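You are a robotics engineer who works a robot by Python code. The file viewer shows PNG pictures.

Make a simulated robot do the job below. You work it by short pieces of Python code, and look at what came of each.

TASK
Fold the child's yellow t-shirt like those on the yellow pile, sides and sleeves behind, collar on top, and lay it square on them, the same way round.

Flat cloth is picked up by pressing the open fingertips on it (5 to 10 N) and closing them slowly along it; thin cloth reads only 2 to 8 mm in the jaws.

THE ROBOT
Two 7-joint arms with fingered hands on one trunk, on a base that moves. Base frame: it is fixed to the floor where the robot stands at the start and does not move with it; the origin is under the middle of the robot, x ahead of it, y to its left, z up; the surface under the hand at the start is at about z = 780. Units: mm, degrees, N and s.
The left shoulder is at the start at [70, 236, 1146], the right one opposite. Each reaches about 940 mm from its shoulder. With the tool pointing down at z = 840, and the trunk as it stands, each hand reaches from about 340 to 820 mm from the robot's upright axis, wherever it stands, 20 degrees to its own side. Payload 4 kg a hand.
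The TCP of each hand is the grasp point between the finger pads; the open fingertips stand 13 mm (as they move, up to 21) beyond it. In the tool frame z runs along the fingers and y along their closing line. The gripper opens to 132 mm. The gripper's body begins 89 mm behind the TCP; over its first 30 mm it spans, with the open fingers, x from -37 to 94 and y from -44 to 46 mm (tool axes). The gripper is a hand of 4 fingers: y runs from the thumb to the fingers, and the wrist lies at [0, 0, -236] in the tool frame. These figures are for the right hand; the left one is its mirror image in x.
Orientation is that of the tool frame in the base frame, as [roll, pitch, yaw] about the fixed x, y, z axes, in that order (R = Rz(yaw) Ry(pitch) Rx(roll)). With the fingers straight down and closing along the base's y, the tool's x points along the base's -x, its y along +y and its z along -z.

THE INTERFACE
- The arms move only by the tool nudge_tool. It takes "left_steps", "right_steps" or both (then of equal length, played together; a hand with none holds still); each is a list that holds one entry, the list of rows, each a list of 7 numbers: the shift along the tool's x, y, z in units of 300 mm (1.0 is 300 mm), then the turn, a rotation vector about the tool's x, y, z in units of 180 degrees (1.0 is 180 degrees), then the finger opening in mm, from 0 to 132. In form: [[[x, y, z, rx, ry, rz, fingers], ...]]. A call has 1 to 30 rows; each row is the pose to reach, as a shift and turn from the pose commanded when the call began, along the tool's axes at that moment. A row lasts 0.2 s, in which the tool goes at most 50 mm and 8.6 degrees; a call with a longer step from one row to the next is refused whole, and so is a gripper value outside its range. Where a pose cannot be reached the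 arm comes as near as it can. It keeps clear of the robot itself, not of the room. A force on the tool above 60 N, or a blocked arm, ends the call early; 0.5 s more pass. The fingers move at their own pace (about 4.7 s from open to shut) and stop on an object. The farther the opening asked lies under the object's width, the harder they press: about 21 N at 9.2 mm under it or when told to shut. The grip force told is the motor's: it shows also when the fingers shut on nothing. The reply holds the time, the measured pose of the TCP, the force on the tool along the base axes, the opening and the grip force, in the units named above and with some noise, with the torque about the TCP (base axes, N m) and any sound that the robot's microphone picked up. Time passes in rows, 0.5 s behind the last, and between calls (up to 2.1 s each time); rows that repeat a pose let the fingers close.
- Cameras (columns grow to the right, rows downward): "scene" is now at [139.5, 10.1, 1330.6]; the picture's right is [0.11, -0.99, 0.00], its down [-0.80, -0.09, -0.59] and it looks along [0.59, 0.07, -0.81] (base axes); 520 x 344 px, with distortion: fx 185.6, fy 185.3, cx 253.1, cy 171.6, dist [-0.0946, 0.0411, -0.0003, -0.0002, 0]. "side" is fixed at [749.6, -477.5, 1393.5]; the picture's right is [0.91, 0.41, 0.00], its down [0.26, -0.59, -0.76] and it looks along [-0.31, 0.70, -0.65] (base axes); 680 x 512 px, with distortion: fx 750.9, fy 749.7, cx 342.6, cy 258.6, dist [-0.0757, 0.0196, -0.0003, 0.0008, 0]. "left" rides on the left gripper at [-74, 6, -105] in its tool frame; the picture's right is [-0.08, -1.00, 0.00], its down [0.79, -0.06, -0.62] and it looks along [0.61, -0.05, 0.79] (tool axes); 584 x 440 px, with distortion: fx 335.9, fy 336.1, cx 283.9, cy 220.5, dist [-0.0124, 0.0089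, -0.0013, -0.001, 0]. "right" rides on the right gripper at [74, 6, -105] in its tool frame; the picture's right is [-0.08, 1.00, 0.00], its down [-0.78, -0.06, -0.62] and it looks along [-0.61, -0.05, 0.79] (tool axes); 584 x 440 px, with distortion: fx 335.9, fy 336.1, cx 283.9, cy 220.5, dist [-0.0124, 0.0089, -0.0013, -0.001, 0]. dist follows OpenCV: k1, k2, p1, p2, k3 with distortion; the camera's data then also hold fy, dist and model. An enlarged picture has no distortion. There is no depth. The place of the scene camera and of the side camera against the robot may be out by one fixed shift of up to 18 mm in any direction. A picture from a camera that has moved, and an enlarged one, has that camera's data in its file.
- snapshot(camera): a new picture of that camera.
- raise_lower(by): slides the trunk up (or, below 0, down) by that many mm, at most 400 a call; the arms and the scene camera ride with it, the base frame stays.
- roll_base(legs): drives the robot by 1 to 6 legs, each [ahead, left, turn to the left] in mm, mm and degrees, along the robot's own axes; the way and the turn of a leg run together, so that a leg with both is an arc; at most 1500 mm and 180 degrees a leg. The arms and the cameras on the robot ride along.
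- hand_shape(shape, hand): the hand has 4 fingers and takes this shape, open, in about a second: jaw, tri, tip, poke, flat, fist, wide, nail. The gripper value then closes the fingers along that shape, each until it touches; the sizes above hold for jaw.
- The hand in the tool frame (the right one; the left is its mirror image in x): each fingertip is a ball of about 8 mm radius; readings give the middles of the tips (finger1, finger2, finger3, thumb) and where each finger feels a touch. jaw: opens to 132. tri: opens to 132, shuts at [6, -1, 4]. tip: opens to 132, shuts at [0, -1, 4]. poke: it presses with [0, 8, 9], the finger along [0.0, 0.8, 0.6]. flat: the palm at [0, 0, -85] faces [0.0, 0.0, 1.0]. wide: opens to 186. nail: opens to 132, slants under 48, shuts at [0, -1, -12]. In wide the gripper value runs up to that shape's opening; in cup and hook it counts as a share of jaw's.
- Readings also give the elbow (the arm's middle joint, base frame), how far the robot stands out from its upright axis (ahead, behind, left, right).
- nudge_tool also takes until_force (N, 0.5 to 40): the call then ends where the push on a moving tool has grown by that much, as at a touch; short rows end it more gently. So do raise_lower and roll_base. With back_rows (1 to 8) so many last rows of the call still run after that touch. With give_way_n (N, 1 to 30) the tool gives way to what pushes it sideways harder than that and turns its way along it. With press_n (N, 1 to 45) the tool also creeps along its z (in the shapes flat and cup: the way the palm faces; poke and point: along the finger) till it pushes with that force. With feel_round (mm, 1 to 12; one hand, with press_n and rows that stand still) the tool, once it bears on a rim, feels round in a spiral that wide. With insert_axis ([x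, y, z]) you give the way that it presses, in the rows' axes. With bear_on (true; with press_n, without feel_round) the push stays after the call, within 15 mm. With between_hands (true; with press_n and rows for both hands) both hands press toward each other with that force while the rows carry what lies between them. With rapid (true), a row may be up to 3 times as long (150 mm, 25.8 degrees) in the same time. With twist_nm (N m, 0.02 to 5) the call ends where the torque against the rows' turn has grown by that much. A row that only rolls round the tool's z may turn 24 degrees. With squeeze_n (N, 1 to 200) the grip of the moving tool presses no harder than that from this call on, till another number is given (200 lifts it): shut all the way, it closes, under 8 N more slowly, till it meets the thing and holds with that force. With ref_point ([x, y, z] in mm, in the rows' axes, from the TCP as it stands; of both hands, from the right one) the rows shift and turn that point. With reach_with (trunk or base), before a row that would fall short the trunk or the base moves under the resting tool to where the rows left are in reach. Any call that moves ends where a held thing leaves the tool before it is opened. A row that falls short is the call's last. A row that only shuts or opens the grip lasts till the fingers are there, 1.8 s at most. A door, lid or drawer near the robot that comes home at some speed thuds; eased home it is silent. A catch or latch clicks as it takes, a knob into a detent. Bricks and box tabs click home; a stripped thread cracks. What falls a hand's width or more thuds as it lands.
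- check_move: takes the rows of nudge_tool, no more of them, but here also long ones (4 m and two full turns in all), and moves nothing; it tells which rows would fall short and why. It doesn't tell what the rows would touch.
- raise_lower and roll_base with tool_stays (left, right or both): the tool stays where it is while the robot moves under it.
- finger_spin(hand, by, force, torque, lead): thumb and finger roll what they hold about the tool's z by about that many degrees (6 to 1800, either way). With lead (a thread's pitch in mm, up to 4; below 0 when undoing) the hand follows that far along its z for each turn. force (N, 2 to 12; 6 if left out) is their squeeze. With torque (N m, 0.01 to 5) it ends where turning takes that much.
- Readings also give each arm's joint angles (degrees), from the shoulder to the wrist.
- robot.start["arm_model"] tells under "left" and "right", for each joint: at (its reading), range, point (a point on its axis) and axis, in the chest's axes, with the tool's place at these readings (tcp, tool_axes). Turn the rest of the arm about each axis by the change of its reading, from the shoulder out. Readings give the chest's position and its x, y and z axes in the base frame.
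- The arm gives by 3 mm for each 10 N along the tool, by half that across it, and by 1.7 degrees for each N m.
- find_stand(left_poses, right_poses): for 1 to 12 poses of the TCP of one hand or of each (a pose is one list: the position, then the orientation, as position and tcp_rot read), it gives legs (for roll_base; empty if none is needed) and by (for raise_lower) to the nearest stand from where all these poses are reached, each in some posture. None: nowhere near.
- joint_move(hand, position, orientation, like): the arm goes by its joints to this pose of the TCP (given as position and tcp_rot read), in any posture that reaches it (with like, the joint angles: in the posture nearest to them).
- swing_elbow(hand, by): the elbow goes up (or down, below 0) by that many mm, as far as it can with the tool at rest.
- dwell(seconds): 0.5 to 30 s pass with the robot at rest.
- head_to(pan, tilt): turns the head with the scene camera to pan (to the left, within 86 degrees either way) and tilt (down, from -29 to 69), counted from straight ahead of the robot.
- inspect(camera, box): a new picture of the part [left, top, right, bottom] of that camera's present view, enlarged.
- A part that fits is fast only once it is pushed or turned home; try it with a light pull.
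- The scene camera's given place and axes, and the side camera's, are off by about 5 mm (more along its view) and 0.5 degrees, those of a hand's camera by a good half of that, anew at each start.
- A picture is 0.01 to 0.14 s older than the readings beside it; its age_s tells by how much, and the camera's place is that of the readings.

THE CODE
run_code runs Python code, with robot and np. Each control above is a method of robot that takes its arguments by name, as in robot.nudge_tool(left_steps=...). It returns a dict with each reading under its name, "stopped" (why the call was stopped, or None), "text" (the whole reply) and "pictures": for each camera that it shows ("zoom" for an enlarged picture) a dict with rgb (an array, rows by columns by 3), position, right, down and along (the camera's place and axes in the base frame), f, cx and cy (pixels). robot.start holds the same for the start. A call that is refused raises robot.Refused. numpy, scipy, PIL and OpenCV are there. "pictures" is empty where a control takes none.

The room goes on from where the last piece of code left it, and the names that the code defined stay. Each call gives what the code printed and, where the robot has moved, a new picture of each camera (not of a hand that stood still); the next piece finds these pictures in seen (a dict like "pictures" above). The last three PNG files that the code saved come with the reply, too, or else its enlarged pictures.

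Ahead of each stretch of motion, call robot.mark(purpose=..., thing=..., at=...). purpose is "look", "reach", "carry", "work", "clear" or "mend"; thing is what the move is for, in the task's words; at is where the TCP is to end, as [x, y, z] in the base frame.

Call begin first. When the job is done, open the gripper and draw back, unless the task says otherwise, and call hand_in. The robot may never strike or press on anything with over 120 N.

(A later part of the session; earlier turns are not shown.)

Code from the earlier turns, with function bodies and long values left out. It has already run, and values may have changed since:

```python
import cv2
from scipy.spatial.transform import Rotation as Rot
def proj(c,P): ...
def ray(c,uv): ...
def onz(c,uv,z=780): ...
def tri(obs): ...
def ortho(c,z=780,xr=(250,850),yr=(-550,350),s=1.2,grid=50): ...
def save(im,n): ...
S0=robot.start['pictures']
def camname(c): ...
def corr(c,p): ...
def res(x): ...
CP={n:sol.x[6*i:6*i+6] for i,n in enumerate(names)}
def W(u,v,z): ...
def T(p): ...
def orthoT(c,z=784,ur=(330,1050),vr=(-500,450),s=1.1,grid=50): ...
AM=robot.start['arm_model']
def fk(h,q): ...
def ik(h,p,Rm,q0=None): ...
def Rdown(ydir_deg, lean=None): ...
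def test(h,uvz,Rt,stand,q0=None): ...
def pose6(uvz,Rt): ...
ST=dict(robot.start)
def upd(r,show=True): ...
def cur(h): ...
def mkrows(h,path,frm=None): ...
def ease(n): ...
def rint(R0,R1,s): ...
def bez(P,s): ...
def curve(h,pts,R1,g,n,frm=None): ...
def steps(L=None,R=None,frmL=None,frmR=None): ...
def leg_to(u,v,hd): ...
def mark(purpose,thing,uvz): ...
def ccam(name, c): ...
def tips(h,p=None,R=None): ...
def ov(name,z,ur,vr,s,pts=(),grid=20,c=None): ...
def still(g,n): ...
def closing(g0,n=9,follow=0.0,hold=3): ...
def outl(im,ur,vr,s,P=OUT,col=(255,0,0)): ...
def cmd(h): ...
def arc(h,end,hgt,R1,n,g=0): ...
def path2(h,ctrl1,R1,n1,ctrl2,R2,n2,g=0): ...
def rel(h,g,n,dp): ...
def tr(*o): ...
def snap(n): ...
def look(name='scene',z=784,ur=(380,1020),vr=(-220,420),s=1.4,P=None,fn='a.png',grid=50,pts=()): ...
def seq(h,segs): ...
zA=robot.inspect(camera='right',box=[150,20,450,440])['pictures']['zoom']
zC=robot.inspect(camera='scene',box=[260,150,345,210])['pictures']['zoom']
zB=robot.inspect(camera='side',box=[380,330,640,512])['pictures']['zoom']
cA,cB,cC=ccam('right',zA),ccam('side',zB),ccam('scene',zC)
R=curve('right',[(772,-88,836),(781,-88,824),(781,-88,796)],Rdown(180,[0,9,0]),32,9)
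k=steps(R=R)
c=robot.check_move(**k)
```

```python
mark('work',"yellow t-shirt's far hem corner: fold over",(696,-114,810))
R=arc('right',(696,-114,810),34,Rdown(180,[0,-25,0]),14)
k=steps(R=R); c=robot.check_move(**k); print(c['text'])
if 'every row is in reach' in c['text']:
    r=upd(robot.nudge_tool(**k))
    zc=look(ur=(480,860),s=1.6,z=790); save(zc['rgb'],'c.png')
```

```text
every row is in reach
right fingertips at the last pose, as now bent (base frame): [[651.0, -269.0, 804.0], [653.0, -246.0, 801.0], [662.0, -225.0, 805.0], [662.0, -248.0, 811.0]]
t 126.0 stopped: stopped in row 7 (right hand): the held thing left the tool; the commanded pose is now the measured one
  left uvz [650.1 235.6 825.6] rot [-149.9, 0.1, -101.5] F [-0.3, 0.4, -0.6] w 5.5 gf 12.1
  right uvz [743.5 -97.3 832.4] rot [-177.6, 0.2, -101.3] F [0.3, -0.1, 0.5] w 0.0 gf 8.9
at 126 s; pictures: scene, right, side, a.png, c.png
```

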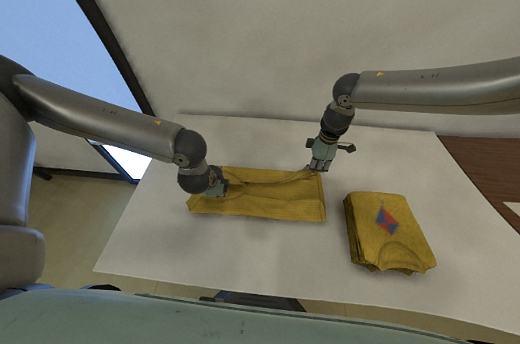

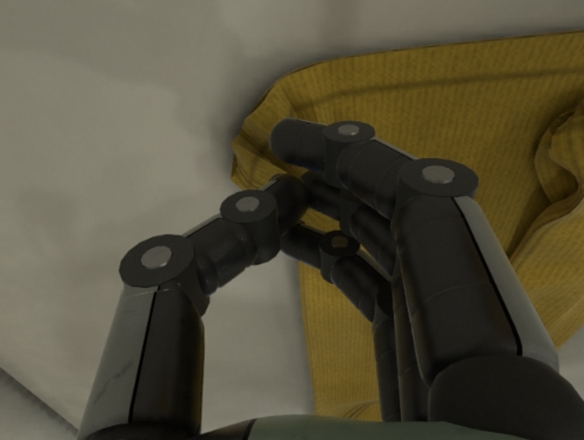

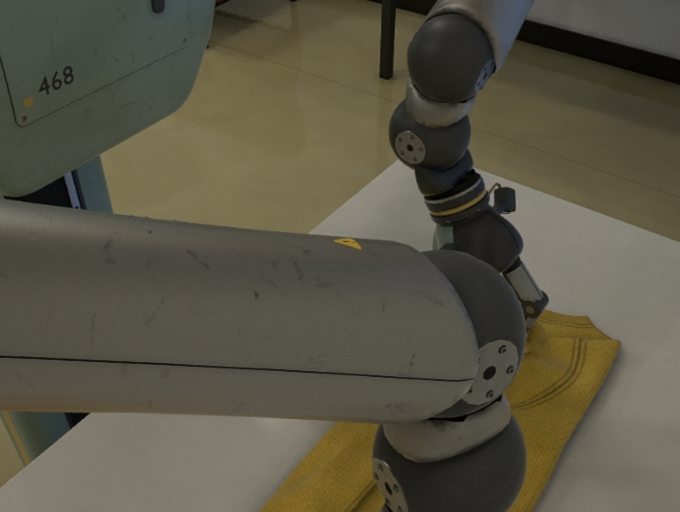

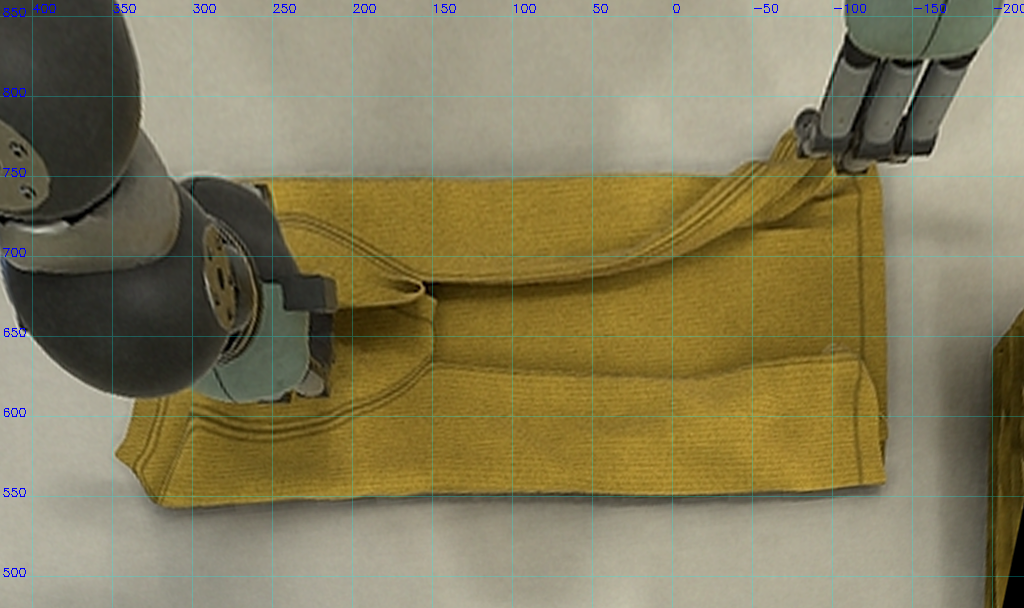

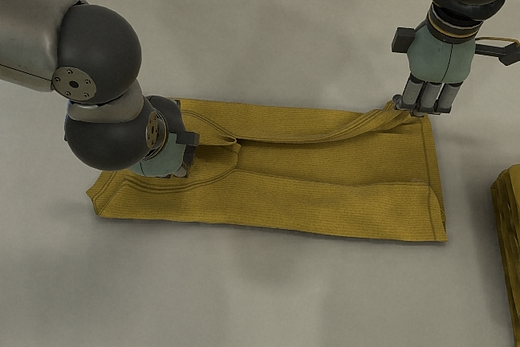

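```python
mark('mend',"yellow t-shirt's far flap: turn the curl over",(698,10,838))
R=curve('right',[(720,-50,850),(698,10,838)],Rdown(180,[0,10,0]),56,11)
r=upd(robot.nudge_tool(**steps(R=R)))
zA=snap('right')
zC=robot.inspect(camera='scene',box=[270,155,340,205])['pictures']['zoom']
zB=robot.inspect(camera='side',box=[380,330,640,512])['pictures']['zoom']
```

```text
t 128.9 stopped: None
  left uvz [650.6 236.3 825.1] rot [-149.9, 0.0, -101.5] F [-0.2, 0.1, -0.1] w 5.5 gf 11.8
  right uvz [698.7  10.9 837.3] rot [170.1, 0.1, -101.5] F [0.0, 0.0, 0.4] w 55.9 gf 0.1
at 129 s; pictures: scene, right, side, 160_zoom.png, 161_zoom.png
```

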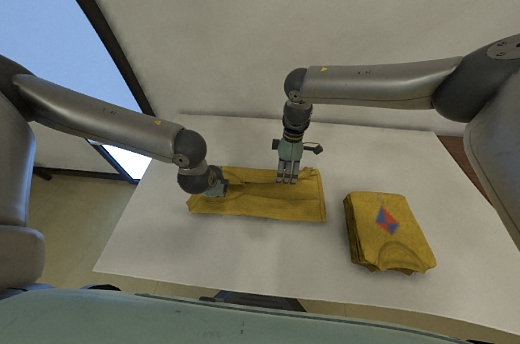

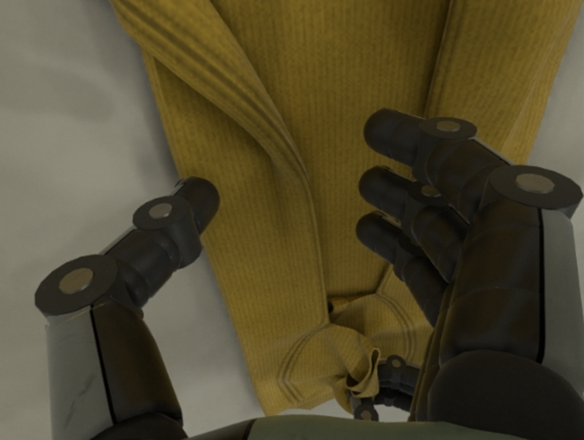

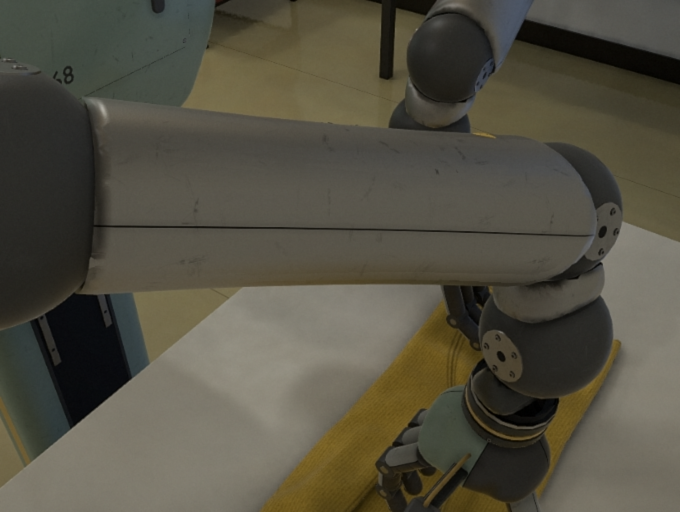

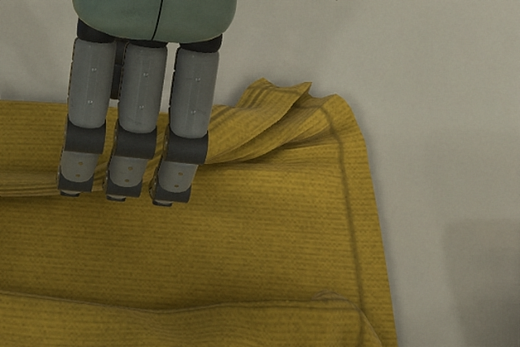

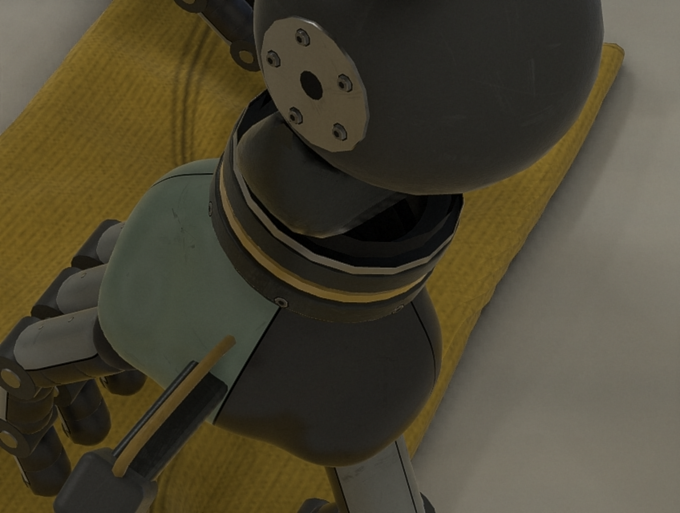

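```python
Rl=Rdown(180,[0,10,0])
R=seq('right',[([(692,14,808)],Rl,56,4),([(672,-12,807),(664,-70,808),(648,-132,809)],Rl,56,16),([(644,-140,850)],Rl,56,5)])
k=steps(R=R); c=robot.check_move(**k); print(c['text'])
if 'every row is in reach' in c['text']:
    mark('mend',"yellow t-shirt's far flap: turn the curl over",(644,-140,850))
    r=upd(robot.nudge_tool(**k))
    zc=look(ur=(480,860),s=1.6,z=790); save(zc['rgb'],'c.png')
```

```text
every row is in reach
right fingertips at the last pose, as now bent (base frame): [[564.0, -280.0, 852.0], [568.0, -257.0, 852.0], [573.0, -235.0, 852.0], [639.0, -271.0, 841.0]]
t 134.2 stopped: None
  left uvz [650.6 235.7 825.4] rot [-149.9, 0.1, -101.5] F [-0.1, 0.0, 0.0] w 5.5 gf 12.0
  right uvz [ 644.5 -141.   851. ] rot [170.1, -0.2, -101.2] F [0.5, 0.3, 0.3] w 55.9 gf 0.2
at 135 s; pictures: scene, right, side, a.png, c.png
```

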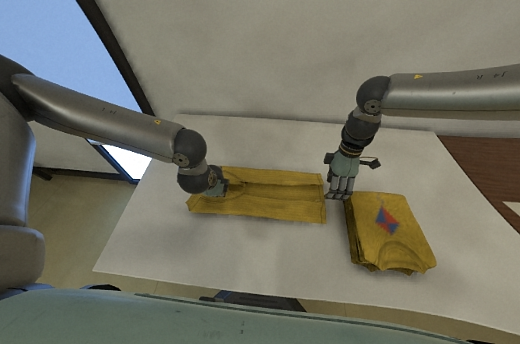

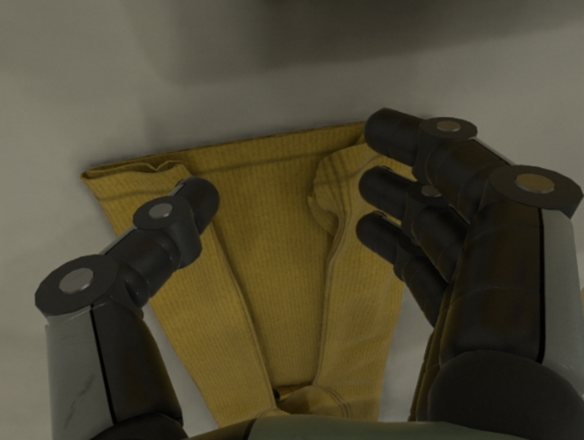

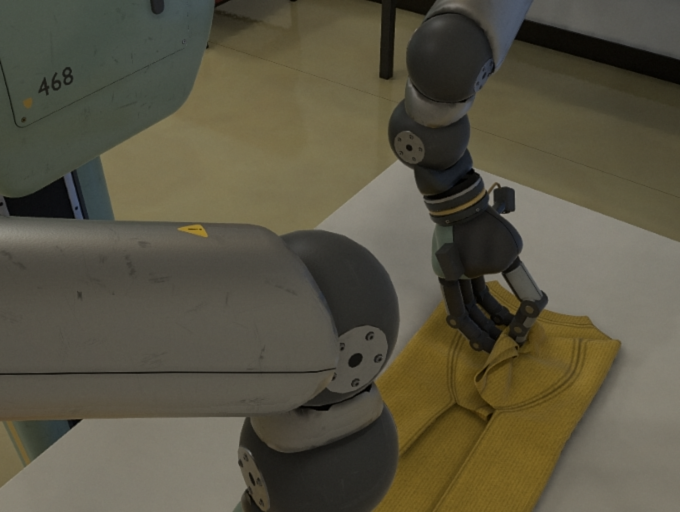

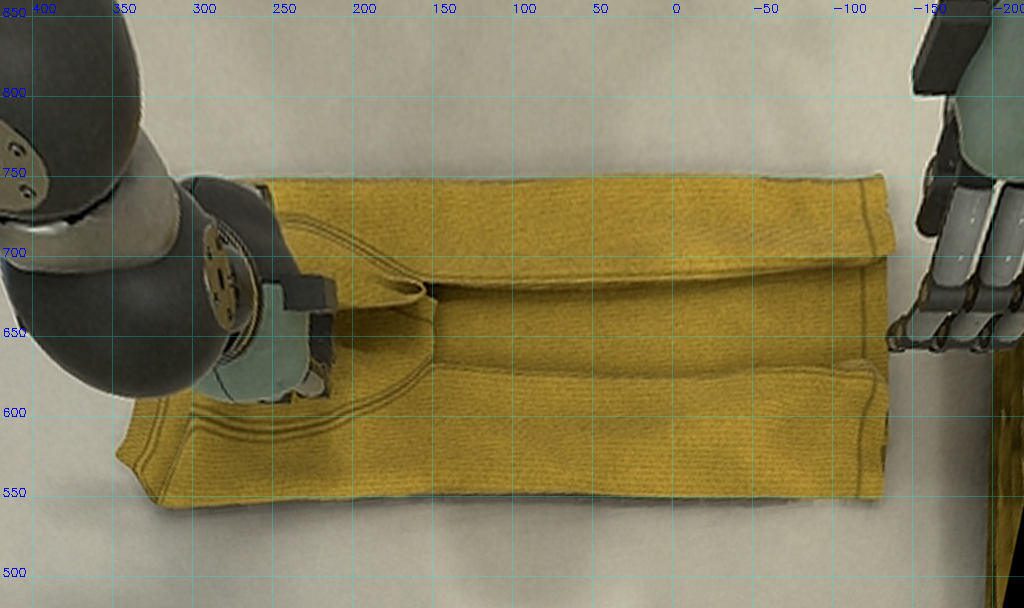

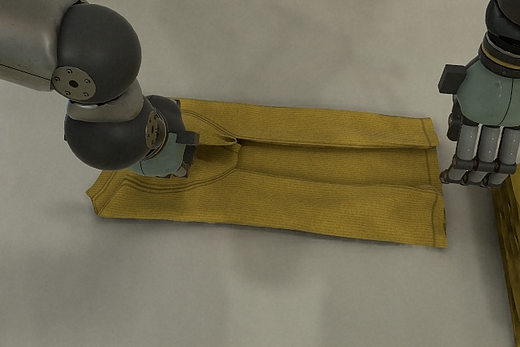

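```python
Rl=Rdown(180,[0,8,0])
L=seq('left',[([(642,235,823)],Rdown(180,[0,-26,0]),0,3),([(646,226,828),(652,220,824)],Rl,44,10),([(610,216,818),(552,212,816)],Rl,44,9),([(545,212,850),(560,200,890)],Rdown(180),44,6)])
k=steps(L); c=robot.check_move(**k); print(c['text'])
if 'every row is in reach' in c['text']:
    mark('clear',"yellow t-shirt's far sleeve: let go and smooth",(560,200,890))
    r=upd(robot.nudge_tool(**k))
    zc=look(ur=(480,860),s=1.6,z=790); save(zc['rgb'],'c.png')
```

```text
every row is in reach
left fingertips at the last pose, as now bent (base frame): [[588.0, 110.0, 887.0], [575.0, 89.0, 885.0], [579.0, 65.0, 887.0], [594.0, 86.0, 889.0]]
t 140.8 stopped: None
  left uvz [559.8 200.  890. ] rot [179.7, 0.0, -101.2] F [0.0, 0.3, -0.2] w 43.4 gf 0.1
  right uvz [ 644.6 -141.   850.6] rot [170.0, -0.2, -101.2] F [0.1, 0.2, 0.0] w 55.9 gf 0.0
at 141 s; pictures: scene, left, side, a.png, c.png
```

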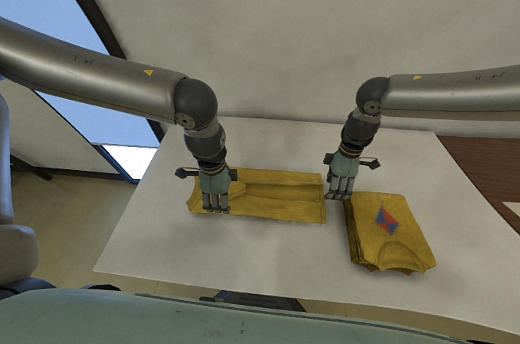

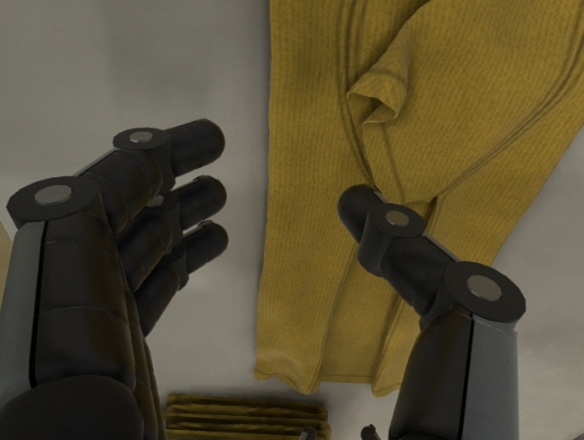

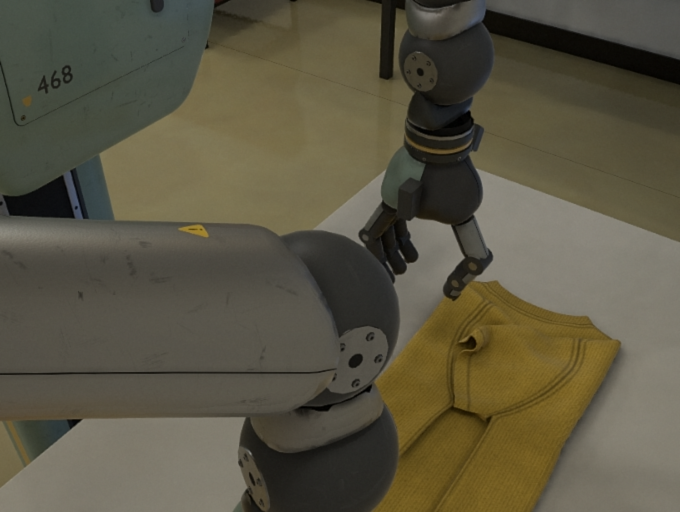

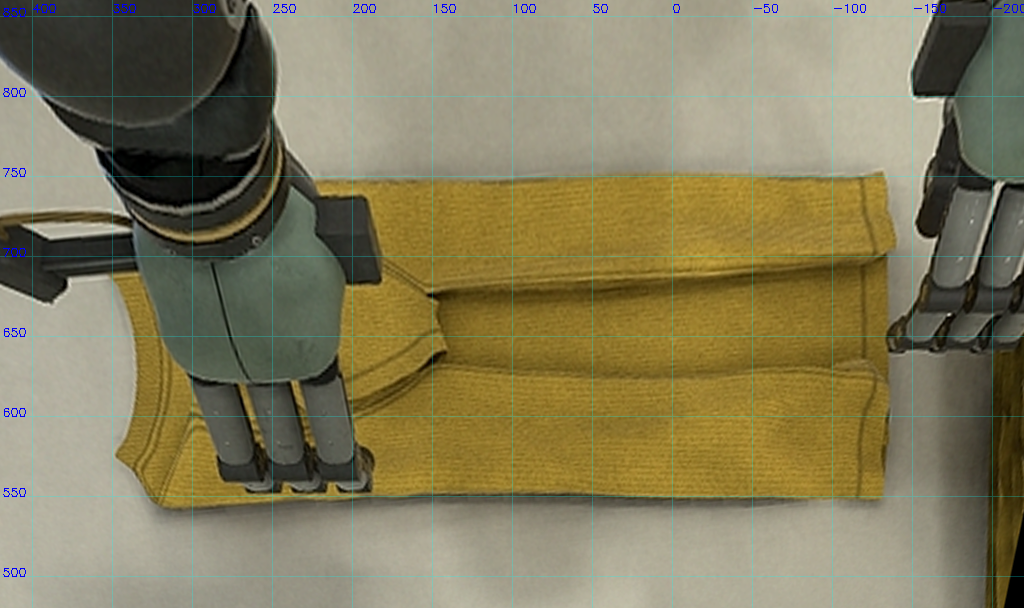

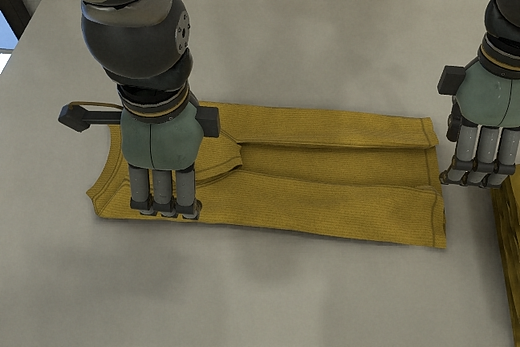

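```python
def links(h,q):
    m=AM[h]; R=np.eye(3); t=np.zeros(3); pts=[]
    for i in range(7):
        a=np.array(m['axis'][i]); a=a/np.linalg.norm(a); p=np.array(m['point'][i]); pts.append(R@p+t)
        Ri=Rot.from_rotvec(a*np.radians(q[i]-m['at'][i])).as_matrix(); t=R@(p-Ri@p)+t; R=R@Ri
    tcp=R@np.array(m['tcp'])+t; Rt=R@np.array(m['tool_axes']).T
    cam=tcp+Rt@np.array([-80 if h=='left' else 80,6,-108])
    S=[]
    for a,b,r0 in [(pts[1],pts[3],60),(pts[3],pts[5],50),(pts[5],tcp-100*Rt[:,2],45),(tcp-100*Rt[:,2],tcp,38),(cam,cam,20)]:
        S+=[np.r_[a+(b-a)*s,r0] for s in np.linspace(0,1,8)]
    return np.array(S)
def pair(pl,pr,Rl,Rr,st,ql=None,qr=None):
    ql,el=test('left',pl,Rl,st,ql); qr,er=test('right',pr,Rr,st,qr)
    A,B=links('left',ql),links('right',qr)
    d=np.linalg.norm(A[:,None,:3]-B[None,:,:3],axis=-1)-A[:,None,3]-B[None,:,3]
    return ql,qr,el,er,d.min()
QL=[110,35,-122,120,-62,5,80]; QR=[110,28,-128,110,-58,10,-90]
WP=[(-100,796,0),(100,990,0),(290,825,20),(110,800,0),(150,1000,0)]
for st in [(171,60,0,1191),(220,60,0,1191),(200,0,25,1191),(240,-20,25,1191),(240,-100,40,1191),(260,-60,30,1191),(220,40,15,1191)]:
    out=[]
    for v,z,ln in WP:
        R_=Rdown(270,[-ln,0,0]); ql,qr,el,er,d=pair((572,v,z),(721,v,z),R_,R_,st,QL,QR)
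        out.append('(%d,%d,%d|%d,%d)'%(el,er,d,ql[6],qr[6]))
    print(st,*out)
```

```text
(171, 60, 0, 1191) (0,0,33|101,-109) (0,0,24|102,-98) (0,124,62|56,-104) (0,0,35|98,-96) (0,0,20|97,-97)
(220, 60, 0, 1191) (0,0,39|109,-104) (0,0,36|111,-90) (0,114,69|57,-97) (0,0,43|106,-90) (0,0,35|107,-90)
(200, 0, 25, 1191) (44,0,68|80,-95) (0,0,47|85,-79) (0,44,43|47,-94) (0,0,49|81,-78) (0,0,47|80,-79)
(240, -20, 25, 1191) (28,0,55|88,-87) (0,0,49|90,-71) (0,50,50|45,-88) (0,0,49|85,-72) (0,0,49|84,-72)
(240, -100, 40, 1191) (31,0,64|74,-77) (0,0,49|70,-64) (0,36,47|32,-83) (0,0,49|66,-65) (0,0,49|63,-66)
(260, -60, 30, 1191) (19,0,52|88,-78) (0,0,49|85,-65) (0,51,53|39,-86) (0,0,49|80,-66) (0,0,49|78,-66)
(220, 40, 15, 1191) (29,0,54|91,-98) (0,0,45|99,-81) (0,59,50|55,-92) (0,0,49|94,-81) (0,0,44|94,-81)
at 141 s; pictures: none, as the robot has not moved
```

```python
WP=[(-100,796,0),(100,990,0),(290,825,15),(290,825,0),(340,820,0),(110,800,0),(150,1050,0)]
for st in [(230,120,0,1191),(260,140,0,1191),(260,100,10,1191),(270,60,20,1191),(280,110,10,1191),(260,100,10,1146),(280,20,30,1191)]:
    out=[]
    for v,z,ln in WP:
        R_=Rdown(270,[-ln,0,0]); ql,qr,el,er,d=pair((572,v,z),(721,v,z),R_,R_,st,QL,QR)
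        out.append('(%d,%d,%d)'%(el,er,d))
    print(st,*out)
```

```text
(230, 120, 0, 1191) (20,0,41) (0,0,37) (0,56,47) (0,0,40) (0,31,41) (0,0,44) (0,0,34)
(260, 140, 0, 1191) (37,0,46) (0,0,40) (7,39,40) (0,0,45) (7,12,37) (0,0,41) (0,0,38)
(260, 100, 10, 1191) (50,0,54) (0,0,47) (0,19,47) (0,0,49) (0,0,46) (0,0,47) (0,0,44)
(270, 60, 20, 1191) (62,0,64) (0,0,49) (0,0,47) (0,0,49) (0,0,49) (0,0,49) (0,0,49)
(280, 110, 10, 1191) (59,0,54) (0,0,49) (0,11,48) (0,0,49) (0,0,49) (0,0,44) (0,0,47)
(260, 100, 10, 1146) (51,0,53) (0,0,44) (0,17,47) (0,0,49) (0,0,46) (0,0,48) (0,0,42)
(280, 20, 30, 1191) (69,0,73) (0,0,49) (0,0,49) (0,0,49) (0,0,49) (0,0,49) (0,0,49)
at 141 s; pictures: none, as the robot has not moved
```

```python
WP=[(-100,796,0),(285,825,8),(330,820,0),(100,990,0)]
res_=[]
for u in (150,175,200):
  for v_ in (70,100,130):
    for hd in (0,10):
        st=(u,v_,hd,1191); out=[]; 
        for v,z,ln in WP:
            R_=Rdown(270,[-ln,0,0]); ql,qr,el,er,d=pair((572,v,z),(721,v,z),R_,R_,st,QL,QR)
            out.append('(%d,%d,%d)'%(el,er,d))
        print(st,*out)
```

```text
(150, 70, 0, 1191) (0,0,28) (0,78,35) (0,79,35) (0,0,17)
(150, 70, 10, 1191) (32,0,54) (0,33,28) (0,34,30) (0,0,30)
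(150, 100, 0, 1191) (7,0,30) (0,60,30) (0,60,29) (0,0,17)
(150, 100, 10, 1191) (52,0,69) (0,16,26) (0,16,28) (0,0,30)
(150, 130, 0, 1191) (27,0,41) (0,42,28) (0,43,28) (0,0,17)
(150, 130, 10, 1191) (73,0,84) (0,0,24) (0,0,28) (0,0,28)
(175, 70, 0, 1191) (0,0,33) (0,70,39) (0,71,38) (0,0,25)
(175, 70, 10, 1191) (30,0,53) (0,25,33) (0,25,33) (0,0,36)
(175, 100, 0, 1191) (6,0,34) (0,52,34) (0,52,33) (0,0,25)
(175, 100, 10, 1191) (50,0,66) (0,7,32) (0,7,32) (0,0,35)
(175, 130, 0, 1191) (25,0,41) (0,34,32) (0,34,32) (0,0,24)
(175, 130, 10, 1191) (70,0,79) (0,0,34) (0,0,35) (0,0,35)
(200, 70, 0, 1191) (0,0,36) (0,63,42) (0,64,41) (0,0,33)
(200, 70, 10, 1191) (29,0,53) (0,18,38) (0,18,37) (0,0,39)
(200, 100, 0, 1191) (6,0,36) (0,45,38) (0,45,37) (0,0,33)
(200, 100, 10, 1191) (49,0,63) (0,0,37) (0,0,37) (0,0,39)
(200, 130, 0, 1191) (25,0,42) (0,27,37) (0,26,36) (0,0,32)
(200, 130, 10, 1191) (69,0,75) (0,0,39) (0,0,40) (0,0,38)
at 141 s; pictures: none, as the robot has not moved
```

```python
c=corr(S0['scene'],CP['scene'])
print('right leg foot',T(onz(c,(398,290),0)))
for v in (500,520,540): print(v,proj(c,W(370,v,0)),proj(c,W(370,v,500)),proj(c,W(370,v,740)))
cL=ccam('left',S0['left']); print([T(onz(cL,p,230)) for p in [(275,118),(262,122),(258,190),(300,232),(415,205),(430,160)]])
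save(cv2.resize(S0['scene']['rgb'],None,fx=2.2,fy=2.2,interpolation=cv2.INTER_CUBIC),'a.png')
for st in [(171,60,0,1191),(171,200,0,1191),(171,190,0,1191)]:
  for v,z,ln in [(-100,796,0),(0,950,0),(60,985,0),(190,985,5),(285,825,15),(285,825,8),(335,820,0),(100,800,0),(130,1000,0)]:
    R_=Rdown(270,[-ln,0,0]); ql,qr,el,er,d=pair((572,v,z),(721,v,z),R_,R_,st,QL,QR); print(st[1],v,z,ln,'(%d,%d,%d)'%(el,er,d),end=' ; ')
  print()
```

```text
right leg foot [ 447.1 -798.4    0. ]
500 [202.4 240.7] [178.4 212. ] [157.3 186. ]
520 [199.9 239.8] [174.9 210.8] [153.  184.7]
540 [197.4 238.9] [171.4 209.6] [148.7 183.3]
[array([124.2, 248. , 230. ]), array([104.1, 279.2, 230. ]), array([-111.8,  242. ,  230. ]), array([-239.9,   66.3,  230. ]), array([ -34.1, -258.5,  230. ]), array([ 122.7, -221.1,  230. ])]
60 -100 796 0 (0,0,33) ; 60 0 950 0 (0,0,26) ; 60 60 985 0 (0,0,25) ; 60 190 985 5 (0,12,21) ; 60 285 825 15 (0,102,53) ; 60 285 825 8 (0,77,41) ; 60 335 820 0 (0,82,42) ; 60 100 800 0 (0,0,36) ; 60 130 1000 0 (0,0,21) ; 
200 -100 796 0 (73,0,72) ; 200 0 950 0 (1,0,15) ; 200 60 985 0 (0,0,16) ; 200 190 985 5 (0,0,23) ; 200 285 825 15 (0,20,29) ; 200 285 825 8 (0,0,28) ; 200 335 820 0 (0,0,29) ; 200 100 800 0 (0,0,35) ; 200 130 1000 0 (0,0,20) ; 
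190 -100 796 0 (66,0,67) ; 190 0 950 0 (0,0,15) ; 190 60 985 0 (0,0,17) ; 190 190 985 5 (0,0,23) ; 190 285 825 15 (0,26,30) ; 190 285 825 8 (0,1,26) ; 190 335 820 0 (0,3,26) ; 190 100 800 0 (0,0,35) ; 190 130 1000 0 (0,0,21) ;
at 141 s; pictures: a.png
```

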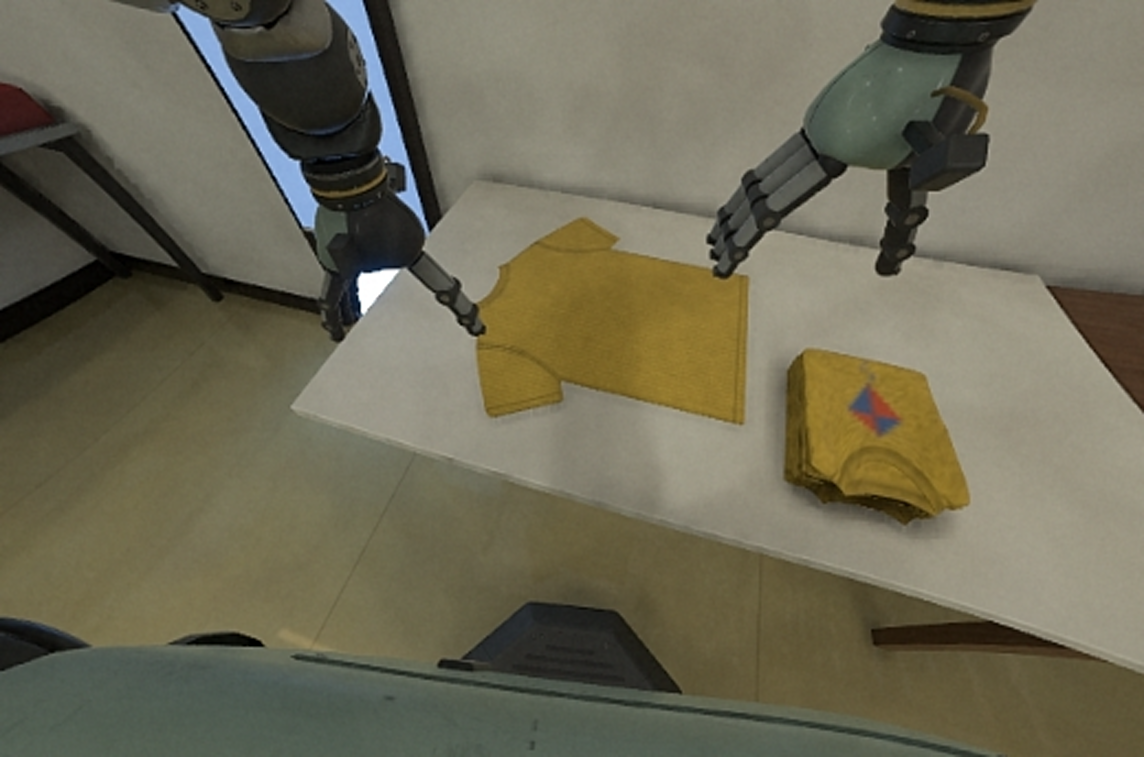

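```python
R270=Rdown(270)
L=curve('left',[(560,60,900),(572,-91,890),(572,-91,832)],R270,50,19); R=curve('right',[(715,-130,885),(722,-91,880),(722,-91,832)],R270,50,19)
k=steps(L,R); c=robot.check_move(**k); print(c['text'])
if 'every row is in reach' in c['text']:
    mark('reach',"yellow t-shirt's hem corners",(572,-91,797))
    r=upd(robot.nudge_tool(**k))
    a=ov('left',788,(500,680),(-170,30),2.5,tips('left'),c=snap('left')); b=ov('right',788,(620,800),(-170,30),2.5,tips('right'),c=snap('right'))
    save(np.hstack([a,b]),'b.png')
    zc=look(ur=(480,860),s=1.6,z=790)
```

```text
every row is in reach
left fingertips at the last pose, as now bent (base frame): [[514.0, -226.0, 827.0], [537.0, -230.0, 827.0], [559.0, -235.0, 827.0], [549.0, -170.0, 828.0]]
right fingertips at the last pose, as now bent (base frame): [[705.0, -270.0, 827.0], [683.0, -265.0, 827.0], [660.0, -261.0, 827.0], [697.0, -194.0, 829.0]]
t 145.7 stopped: None
  left uvz [571.1 -90.9 832. ] rot [180.0, -0.1, -11.4] F [0.0, 0.1, 0.0] w 49.0 gf 0.1
  right uvz [721.7 -90.5 832.4] rot [179.9, 0.3, -11.4] F [0.2, -0.1, 0.4] w 50.4 gf 0.0
at 146 s; pictures: scene, right, left, side, b.png, a.png
```

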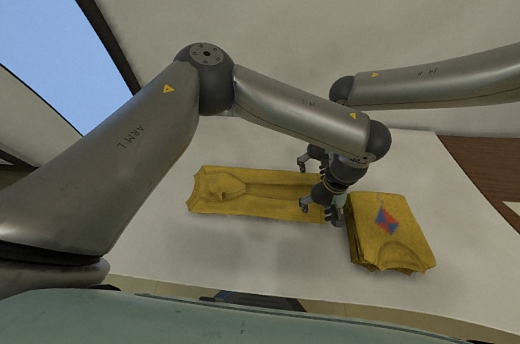

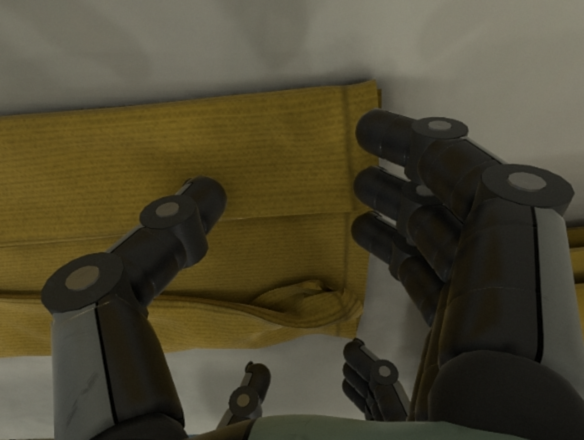

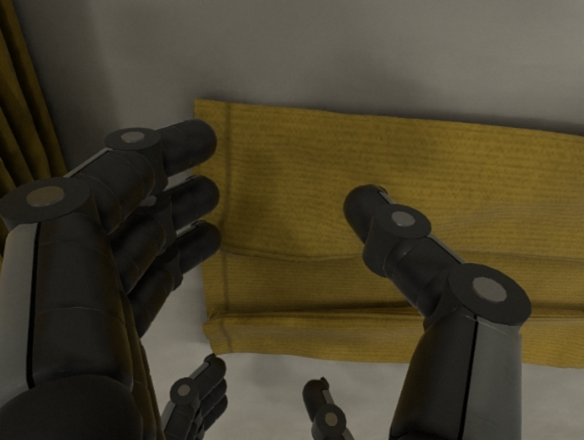

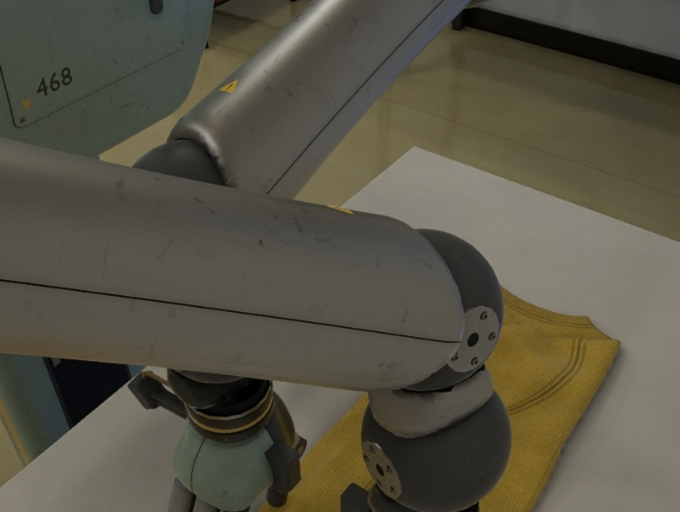

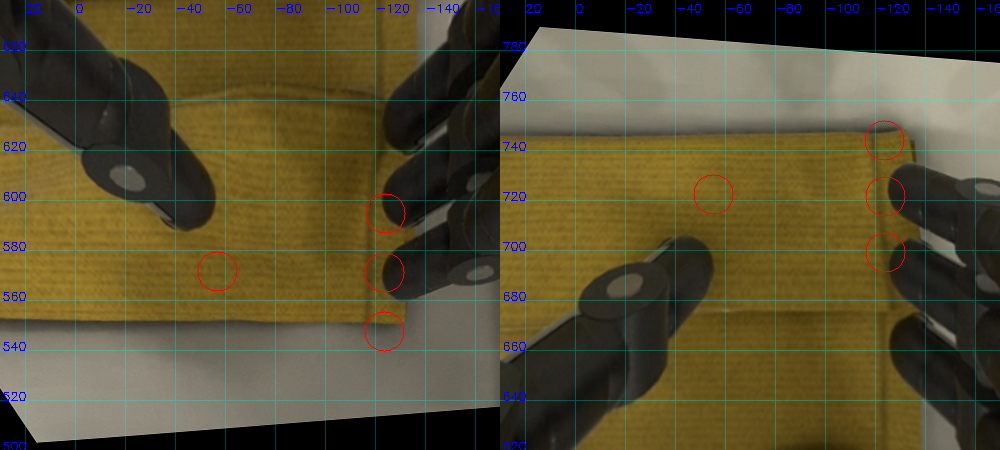

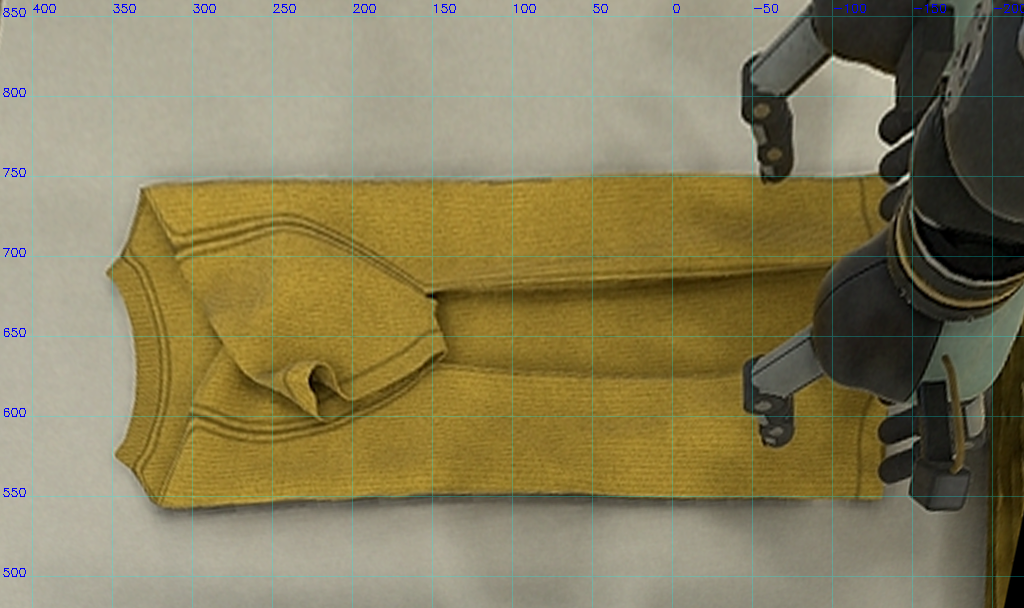

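```python
L=curve('left',[(574,-90,803)],Rdown(270,[-1.5,0,0]),50,4); R=curve('right',[(721,-91,802)],Rdown(270,[-1.5,0,0]),50,4)
r=upd(robot.nudge_tool(**steps(L,R)))
r=upd(robot.nudge_tool(left_steps=still(50,7),right_steps=still(50,7),press_n=7))
if min(r['left_force'][2],r['right_force'][2])>4:
    mark('work',"yellow t-shirt's hem: pinch",(574,-70,797))
    r=upd(robot.nudge_tool(left_steps=closing(50,11,follow=-0.9),right_steps=closing(50,11,follow=-0.9),press_n=7,squeeze_n=15))
    print(r['left_fingertips'],r['right_fingertips'])
    robot.inspect(camera='left',box=[160,80,440,330]);robot.inspect(camera='right',box=[160,80,440,330]);
```

```text
t 146.8 stopped: None
  left uvz [574.6 -90.3 803.2] rot [178.7, -0.1, -11.3] F [-0.1, 0.2, 0.3] w 49.0 gf 0.0
  right uvz [720.7 -90.8 802. ] rot [178.7, 0.1, -11.4] F [0.2, 0.0, 0.8] w 50.3 gf 0.0
t 148.7 stopped: None
  left uvz [574.4 -90.5 797.2] rot [178.3, -0.4, -11.3] F [0.0, 0.0, 6.6] w 49.7 gf 0.1
  right uvz [720.5 -90.7 796. ] rot [178.6, 0.0, -11.4] F [-0.1, -0.2, 6.4] w 50.3 gf 0.1
t 152.0 stopped: None
  left uvz [574.7 -70.7 795.3] rot [178.4, -0.4, -11.4] F [0.2, -1.9, 7.8] w 7.3 gf 15.2
  right uvz [720.5 -70.6 794.3] rot [178.5, 0.0, -11.4] F [-0.4, -1.5, 7.3] w 12.0 gf 15.2
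[[-23.2, 5.7, 2.8], [0.1, 12.0, 4.8], [22.6, 6.5, 2.2], [0.2, -4.7, 0.4]] [[22.6, 8.9, 3.2], [0.0, 14.4, 4.1], [-22.4, 10.2, 2.8], [0.1, -8.2, -0.4]]
at 152 s; pictures: scene, right, left, side, 183_zoom.png, 184_zoom.png
```

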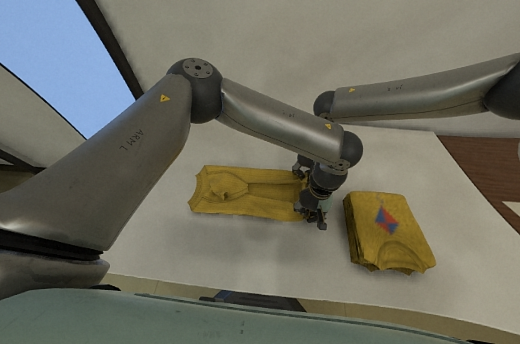

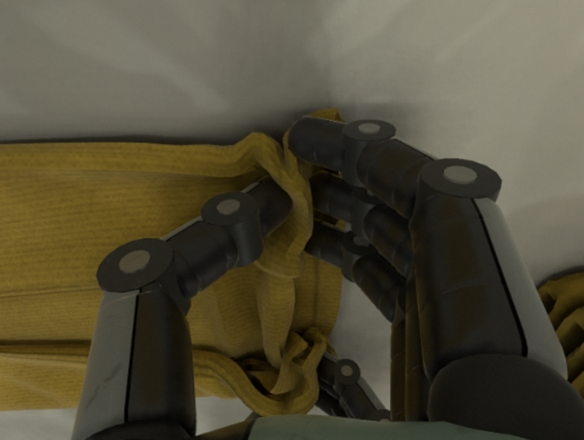

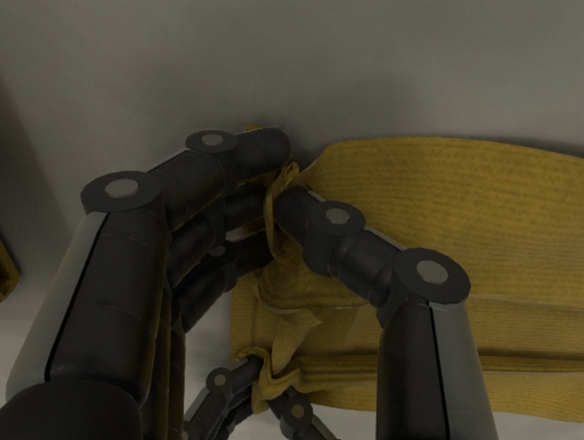

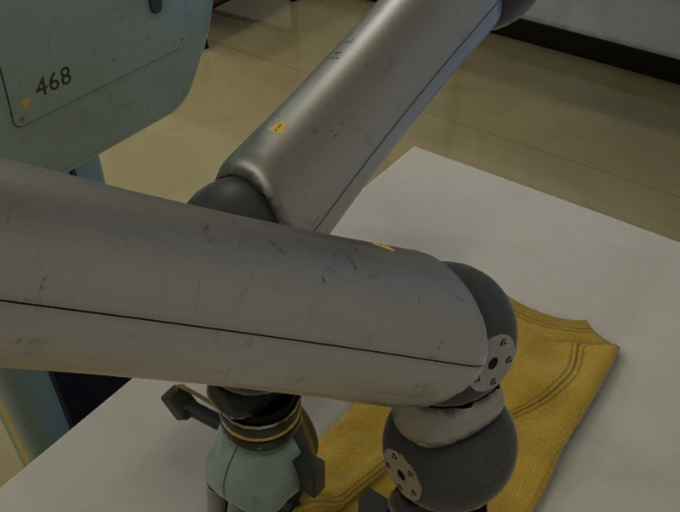

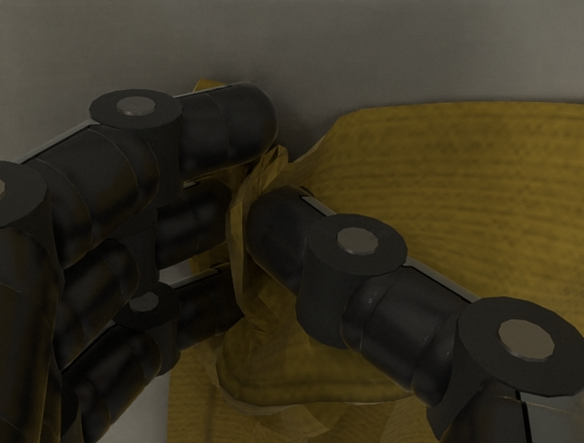

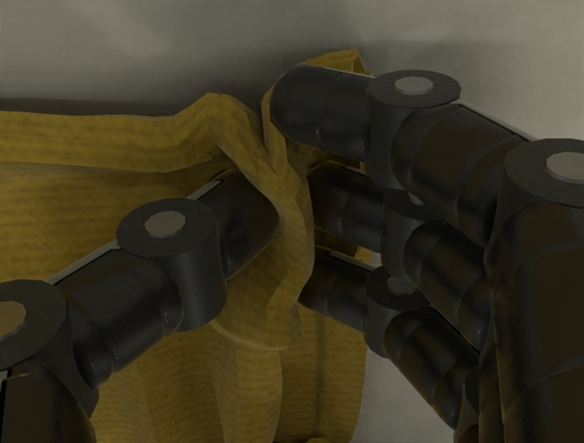

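```python
mark('work',"yellow t-shirt: fold the hem up to the shoulders",(574,240,832))
L=curve('left',[(574,-68,860),(574,-25,905),(573,10,918)],R270,0,12); R=curve('right',[(721,-68,860),(721,-25,905),(721,10,918)],R270,0,12)
k=steps(L,R,cmd('left'),cmd('right')); c=robot.check_move(**k); print(c['text'])
if 'every row is in reach' in c['text']:
    r=upd(robot.nudge_tool(**k))
    if not r['stopped']:
        r=upd(robot.roll_base(legs=[[0,140,0]])); print(T(list(ST['robot x, y, heading'][:2])+[0]),ST['robot x, y, heading'])
        if not r['stopped']:
            Rl=Rdown(270,[-20,0,0])
            L=curve('left',[(572,200,910),(571,238,870),(571,240,832)],Rl,0,12); R=curve('right',[(720,200,910),(719,238,870),(719,240,832)],Rl,0,12)
            k=steps(L,R); c=robot.check_move(**k); print(c['text'])
            if 'every row is in reach' in c['text']:
                r=upd(robot.nudge_tool(**k))
zc=look(ur=(480,860),vr=(-20,420),s=2,z=795); save(zc['rgb'],'c.png')
```

```text
every row is in reach
left fingertips at the last pose, as now bent (base frame): [[541.0, -102.0, 914.0], [562.0, -112.0, 912.0], [586.0, -111.0, 914.0], [565.0, -96.0, 917.0]]
right fingertips at the last pose, as now bent (base frame): [[729.0, -145.0, 915.0], [706.0, -145.0, 913.0], [684.0, -137.0, 914.0], [710.0, -124.0, 918.0]]
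t 155.7 stopped: None
  left uvz [573.3  11.6 917.3] rot [-179.9, 0.4, -11.4] F [0.3, 0.1, -0.5] w 2.7 gf 15.7
  right uvz [720.3  10.5 917.4] rot [-179.8, 0.1, -10.9] F [0.2, -0.2, 0.2] w 5.5 gf 14.7
t 157.6 stopped: None
  left uvz [573.2 152.5 917.3] rot [-180.0, 0.4, -11.4] F [-0.1, -0.1, -0.3] w 2.7 gf 14.9
  right uvz [720.  151.1 917.8] rot [-179.9, 0.1, -10.9] F [-0.1, 0.1, 0.1] w 5.5 gf 14.8
[169.6 202.    0. ] [205.9, 164.8, -11.1]
every row is in reach
left fingertips at the last pose, as now bent (base frame): [[583.0, 123.0, 830.0], [604.0, 109.0, 830.0], [629.0, 115.0, 831.0], [607.0, 126.0, 829.0]]
right fingertips at the last pose, as now bent (base frame): [[773.0, 83.0, 831.0], [749.0, 79.0, 831.0], [728.0, 92.0, 831.0], [753.0, 100.0, 829.0]]
t 162.1 stopped: None
  left uvz [570.6 238.9 832.3] rot [160.0, -0.1, -11.2] F [0.5, 0.1, 0.0] w 0.6 gf 15.1
  right uvz [719.1 239.5 832.2] rot [160.1, -0.2, -11.3] F [0.0, 0.3, 0.7] w 5.7 gf 15.2
at 162 s; pictures: scene, right, left, side, a.png, c.png
```

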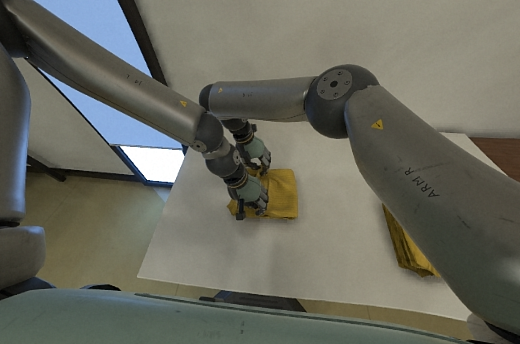

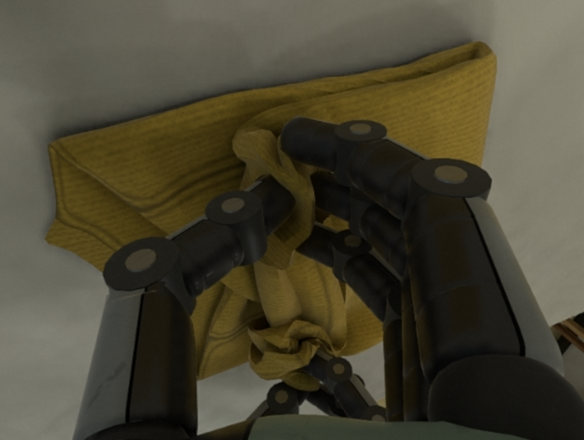

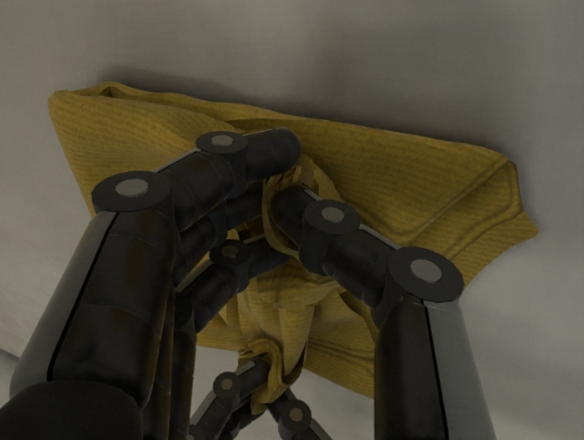

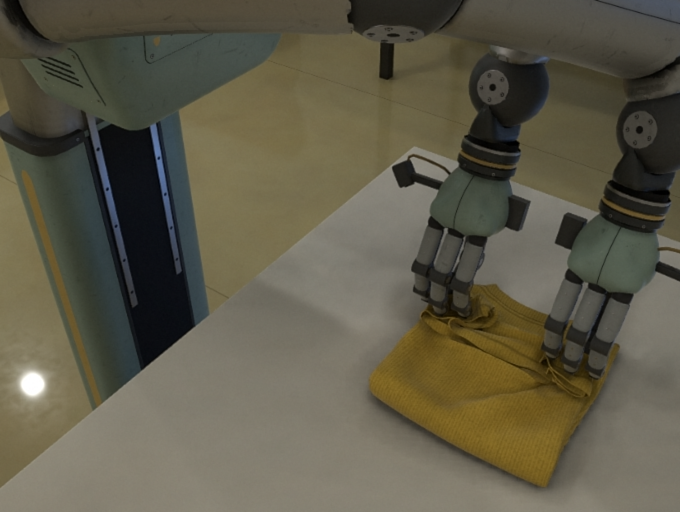

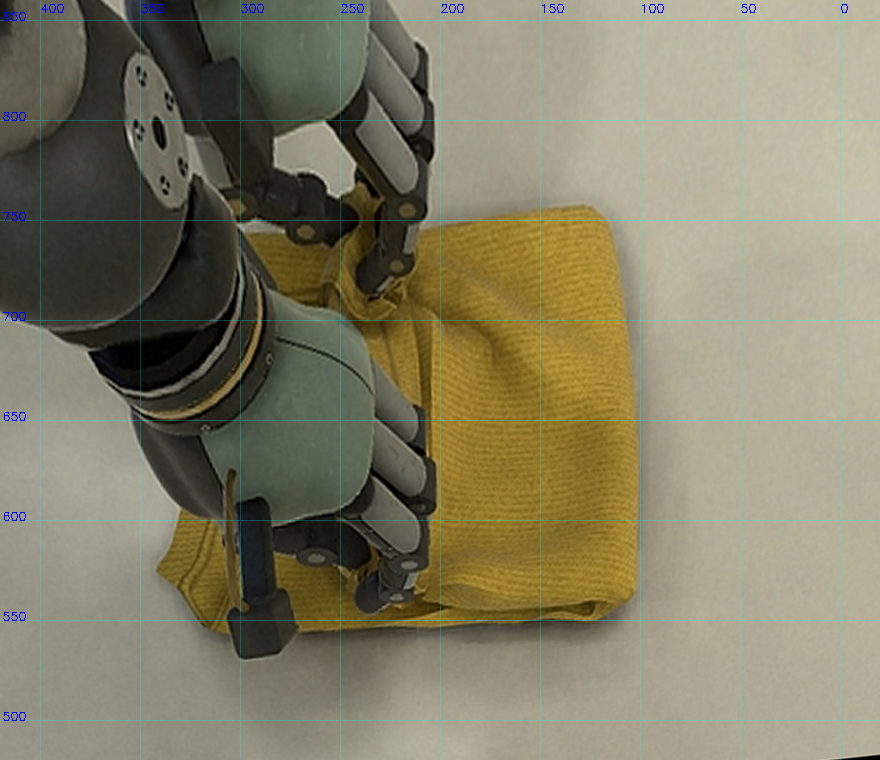

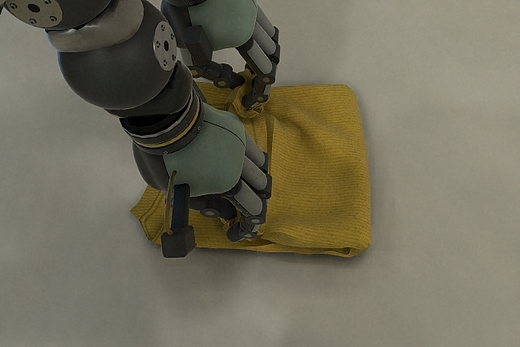

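```python
zB=robot.inspect(camera='side',box=[360,275,640,495])['pictures']['zoom']
zC=robot.inspect(camera='scene',box=[220,160,305,228])['pictures']['zoom']
```

```text
at 165 s; pictures: 194_zoom.png, 195_zoom.png
```

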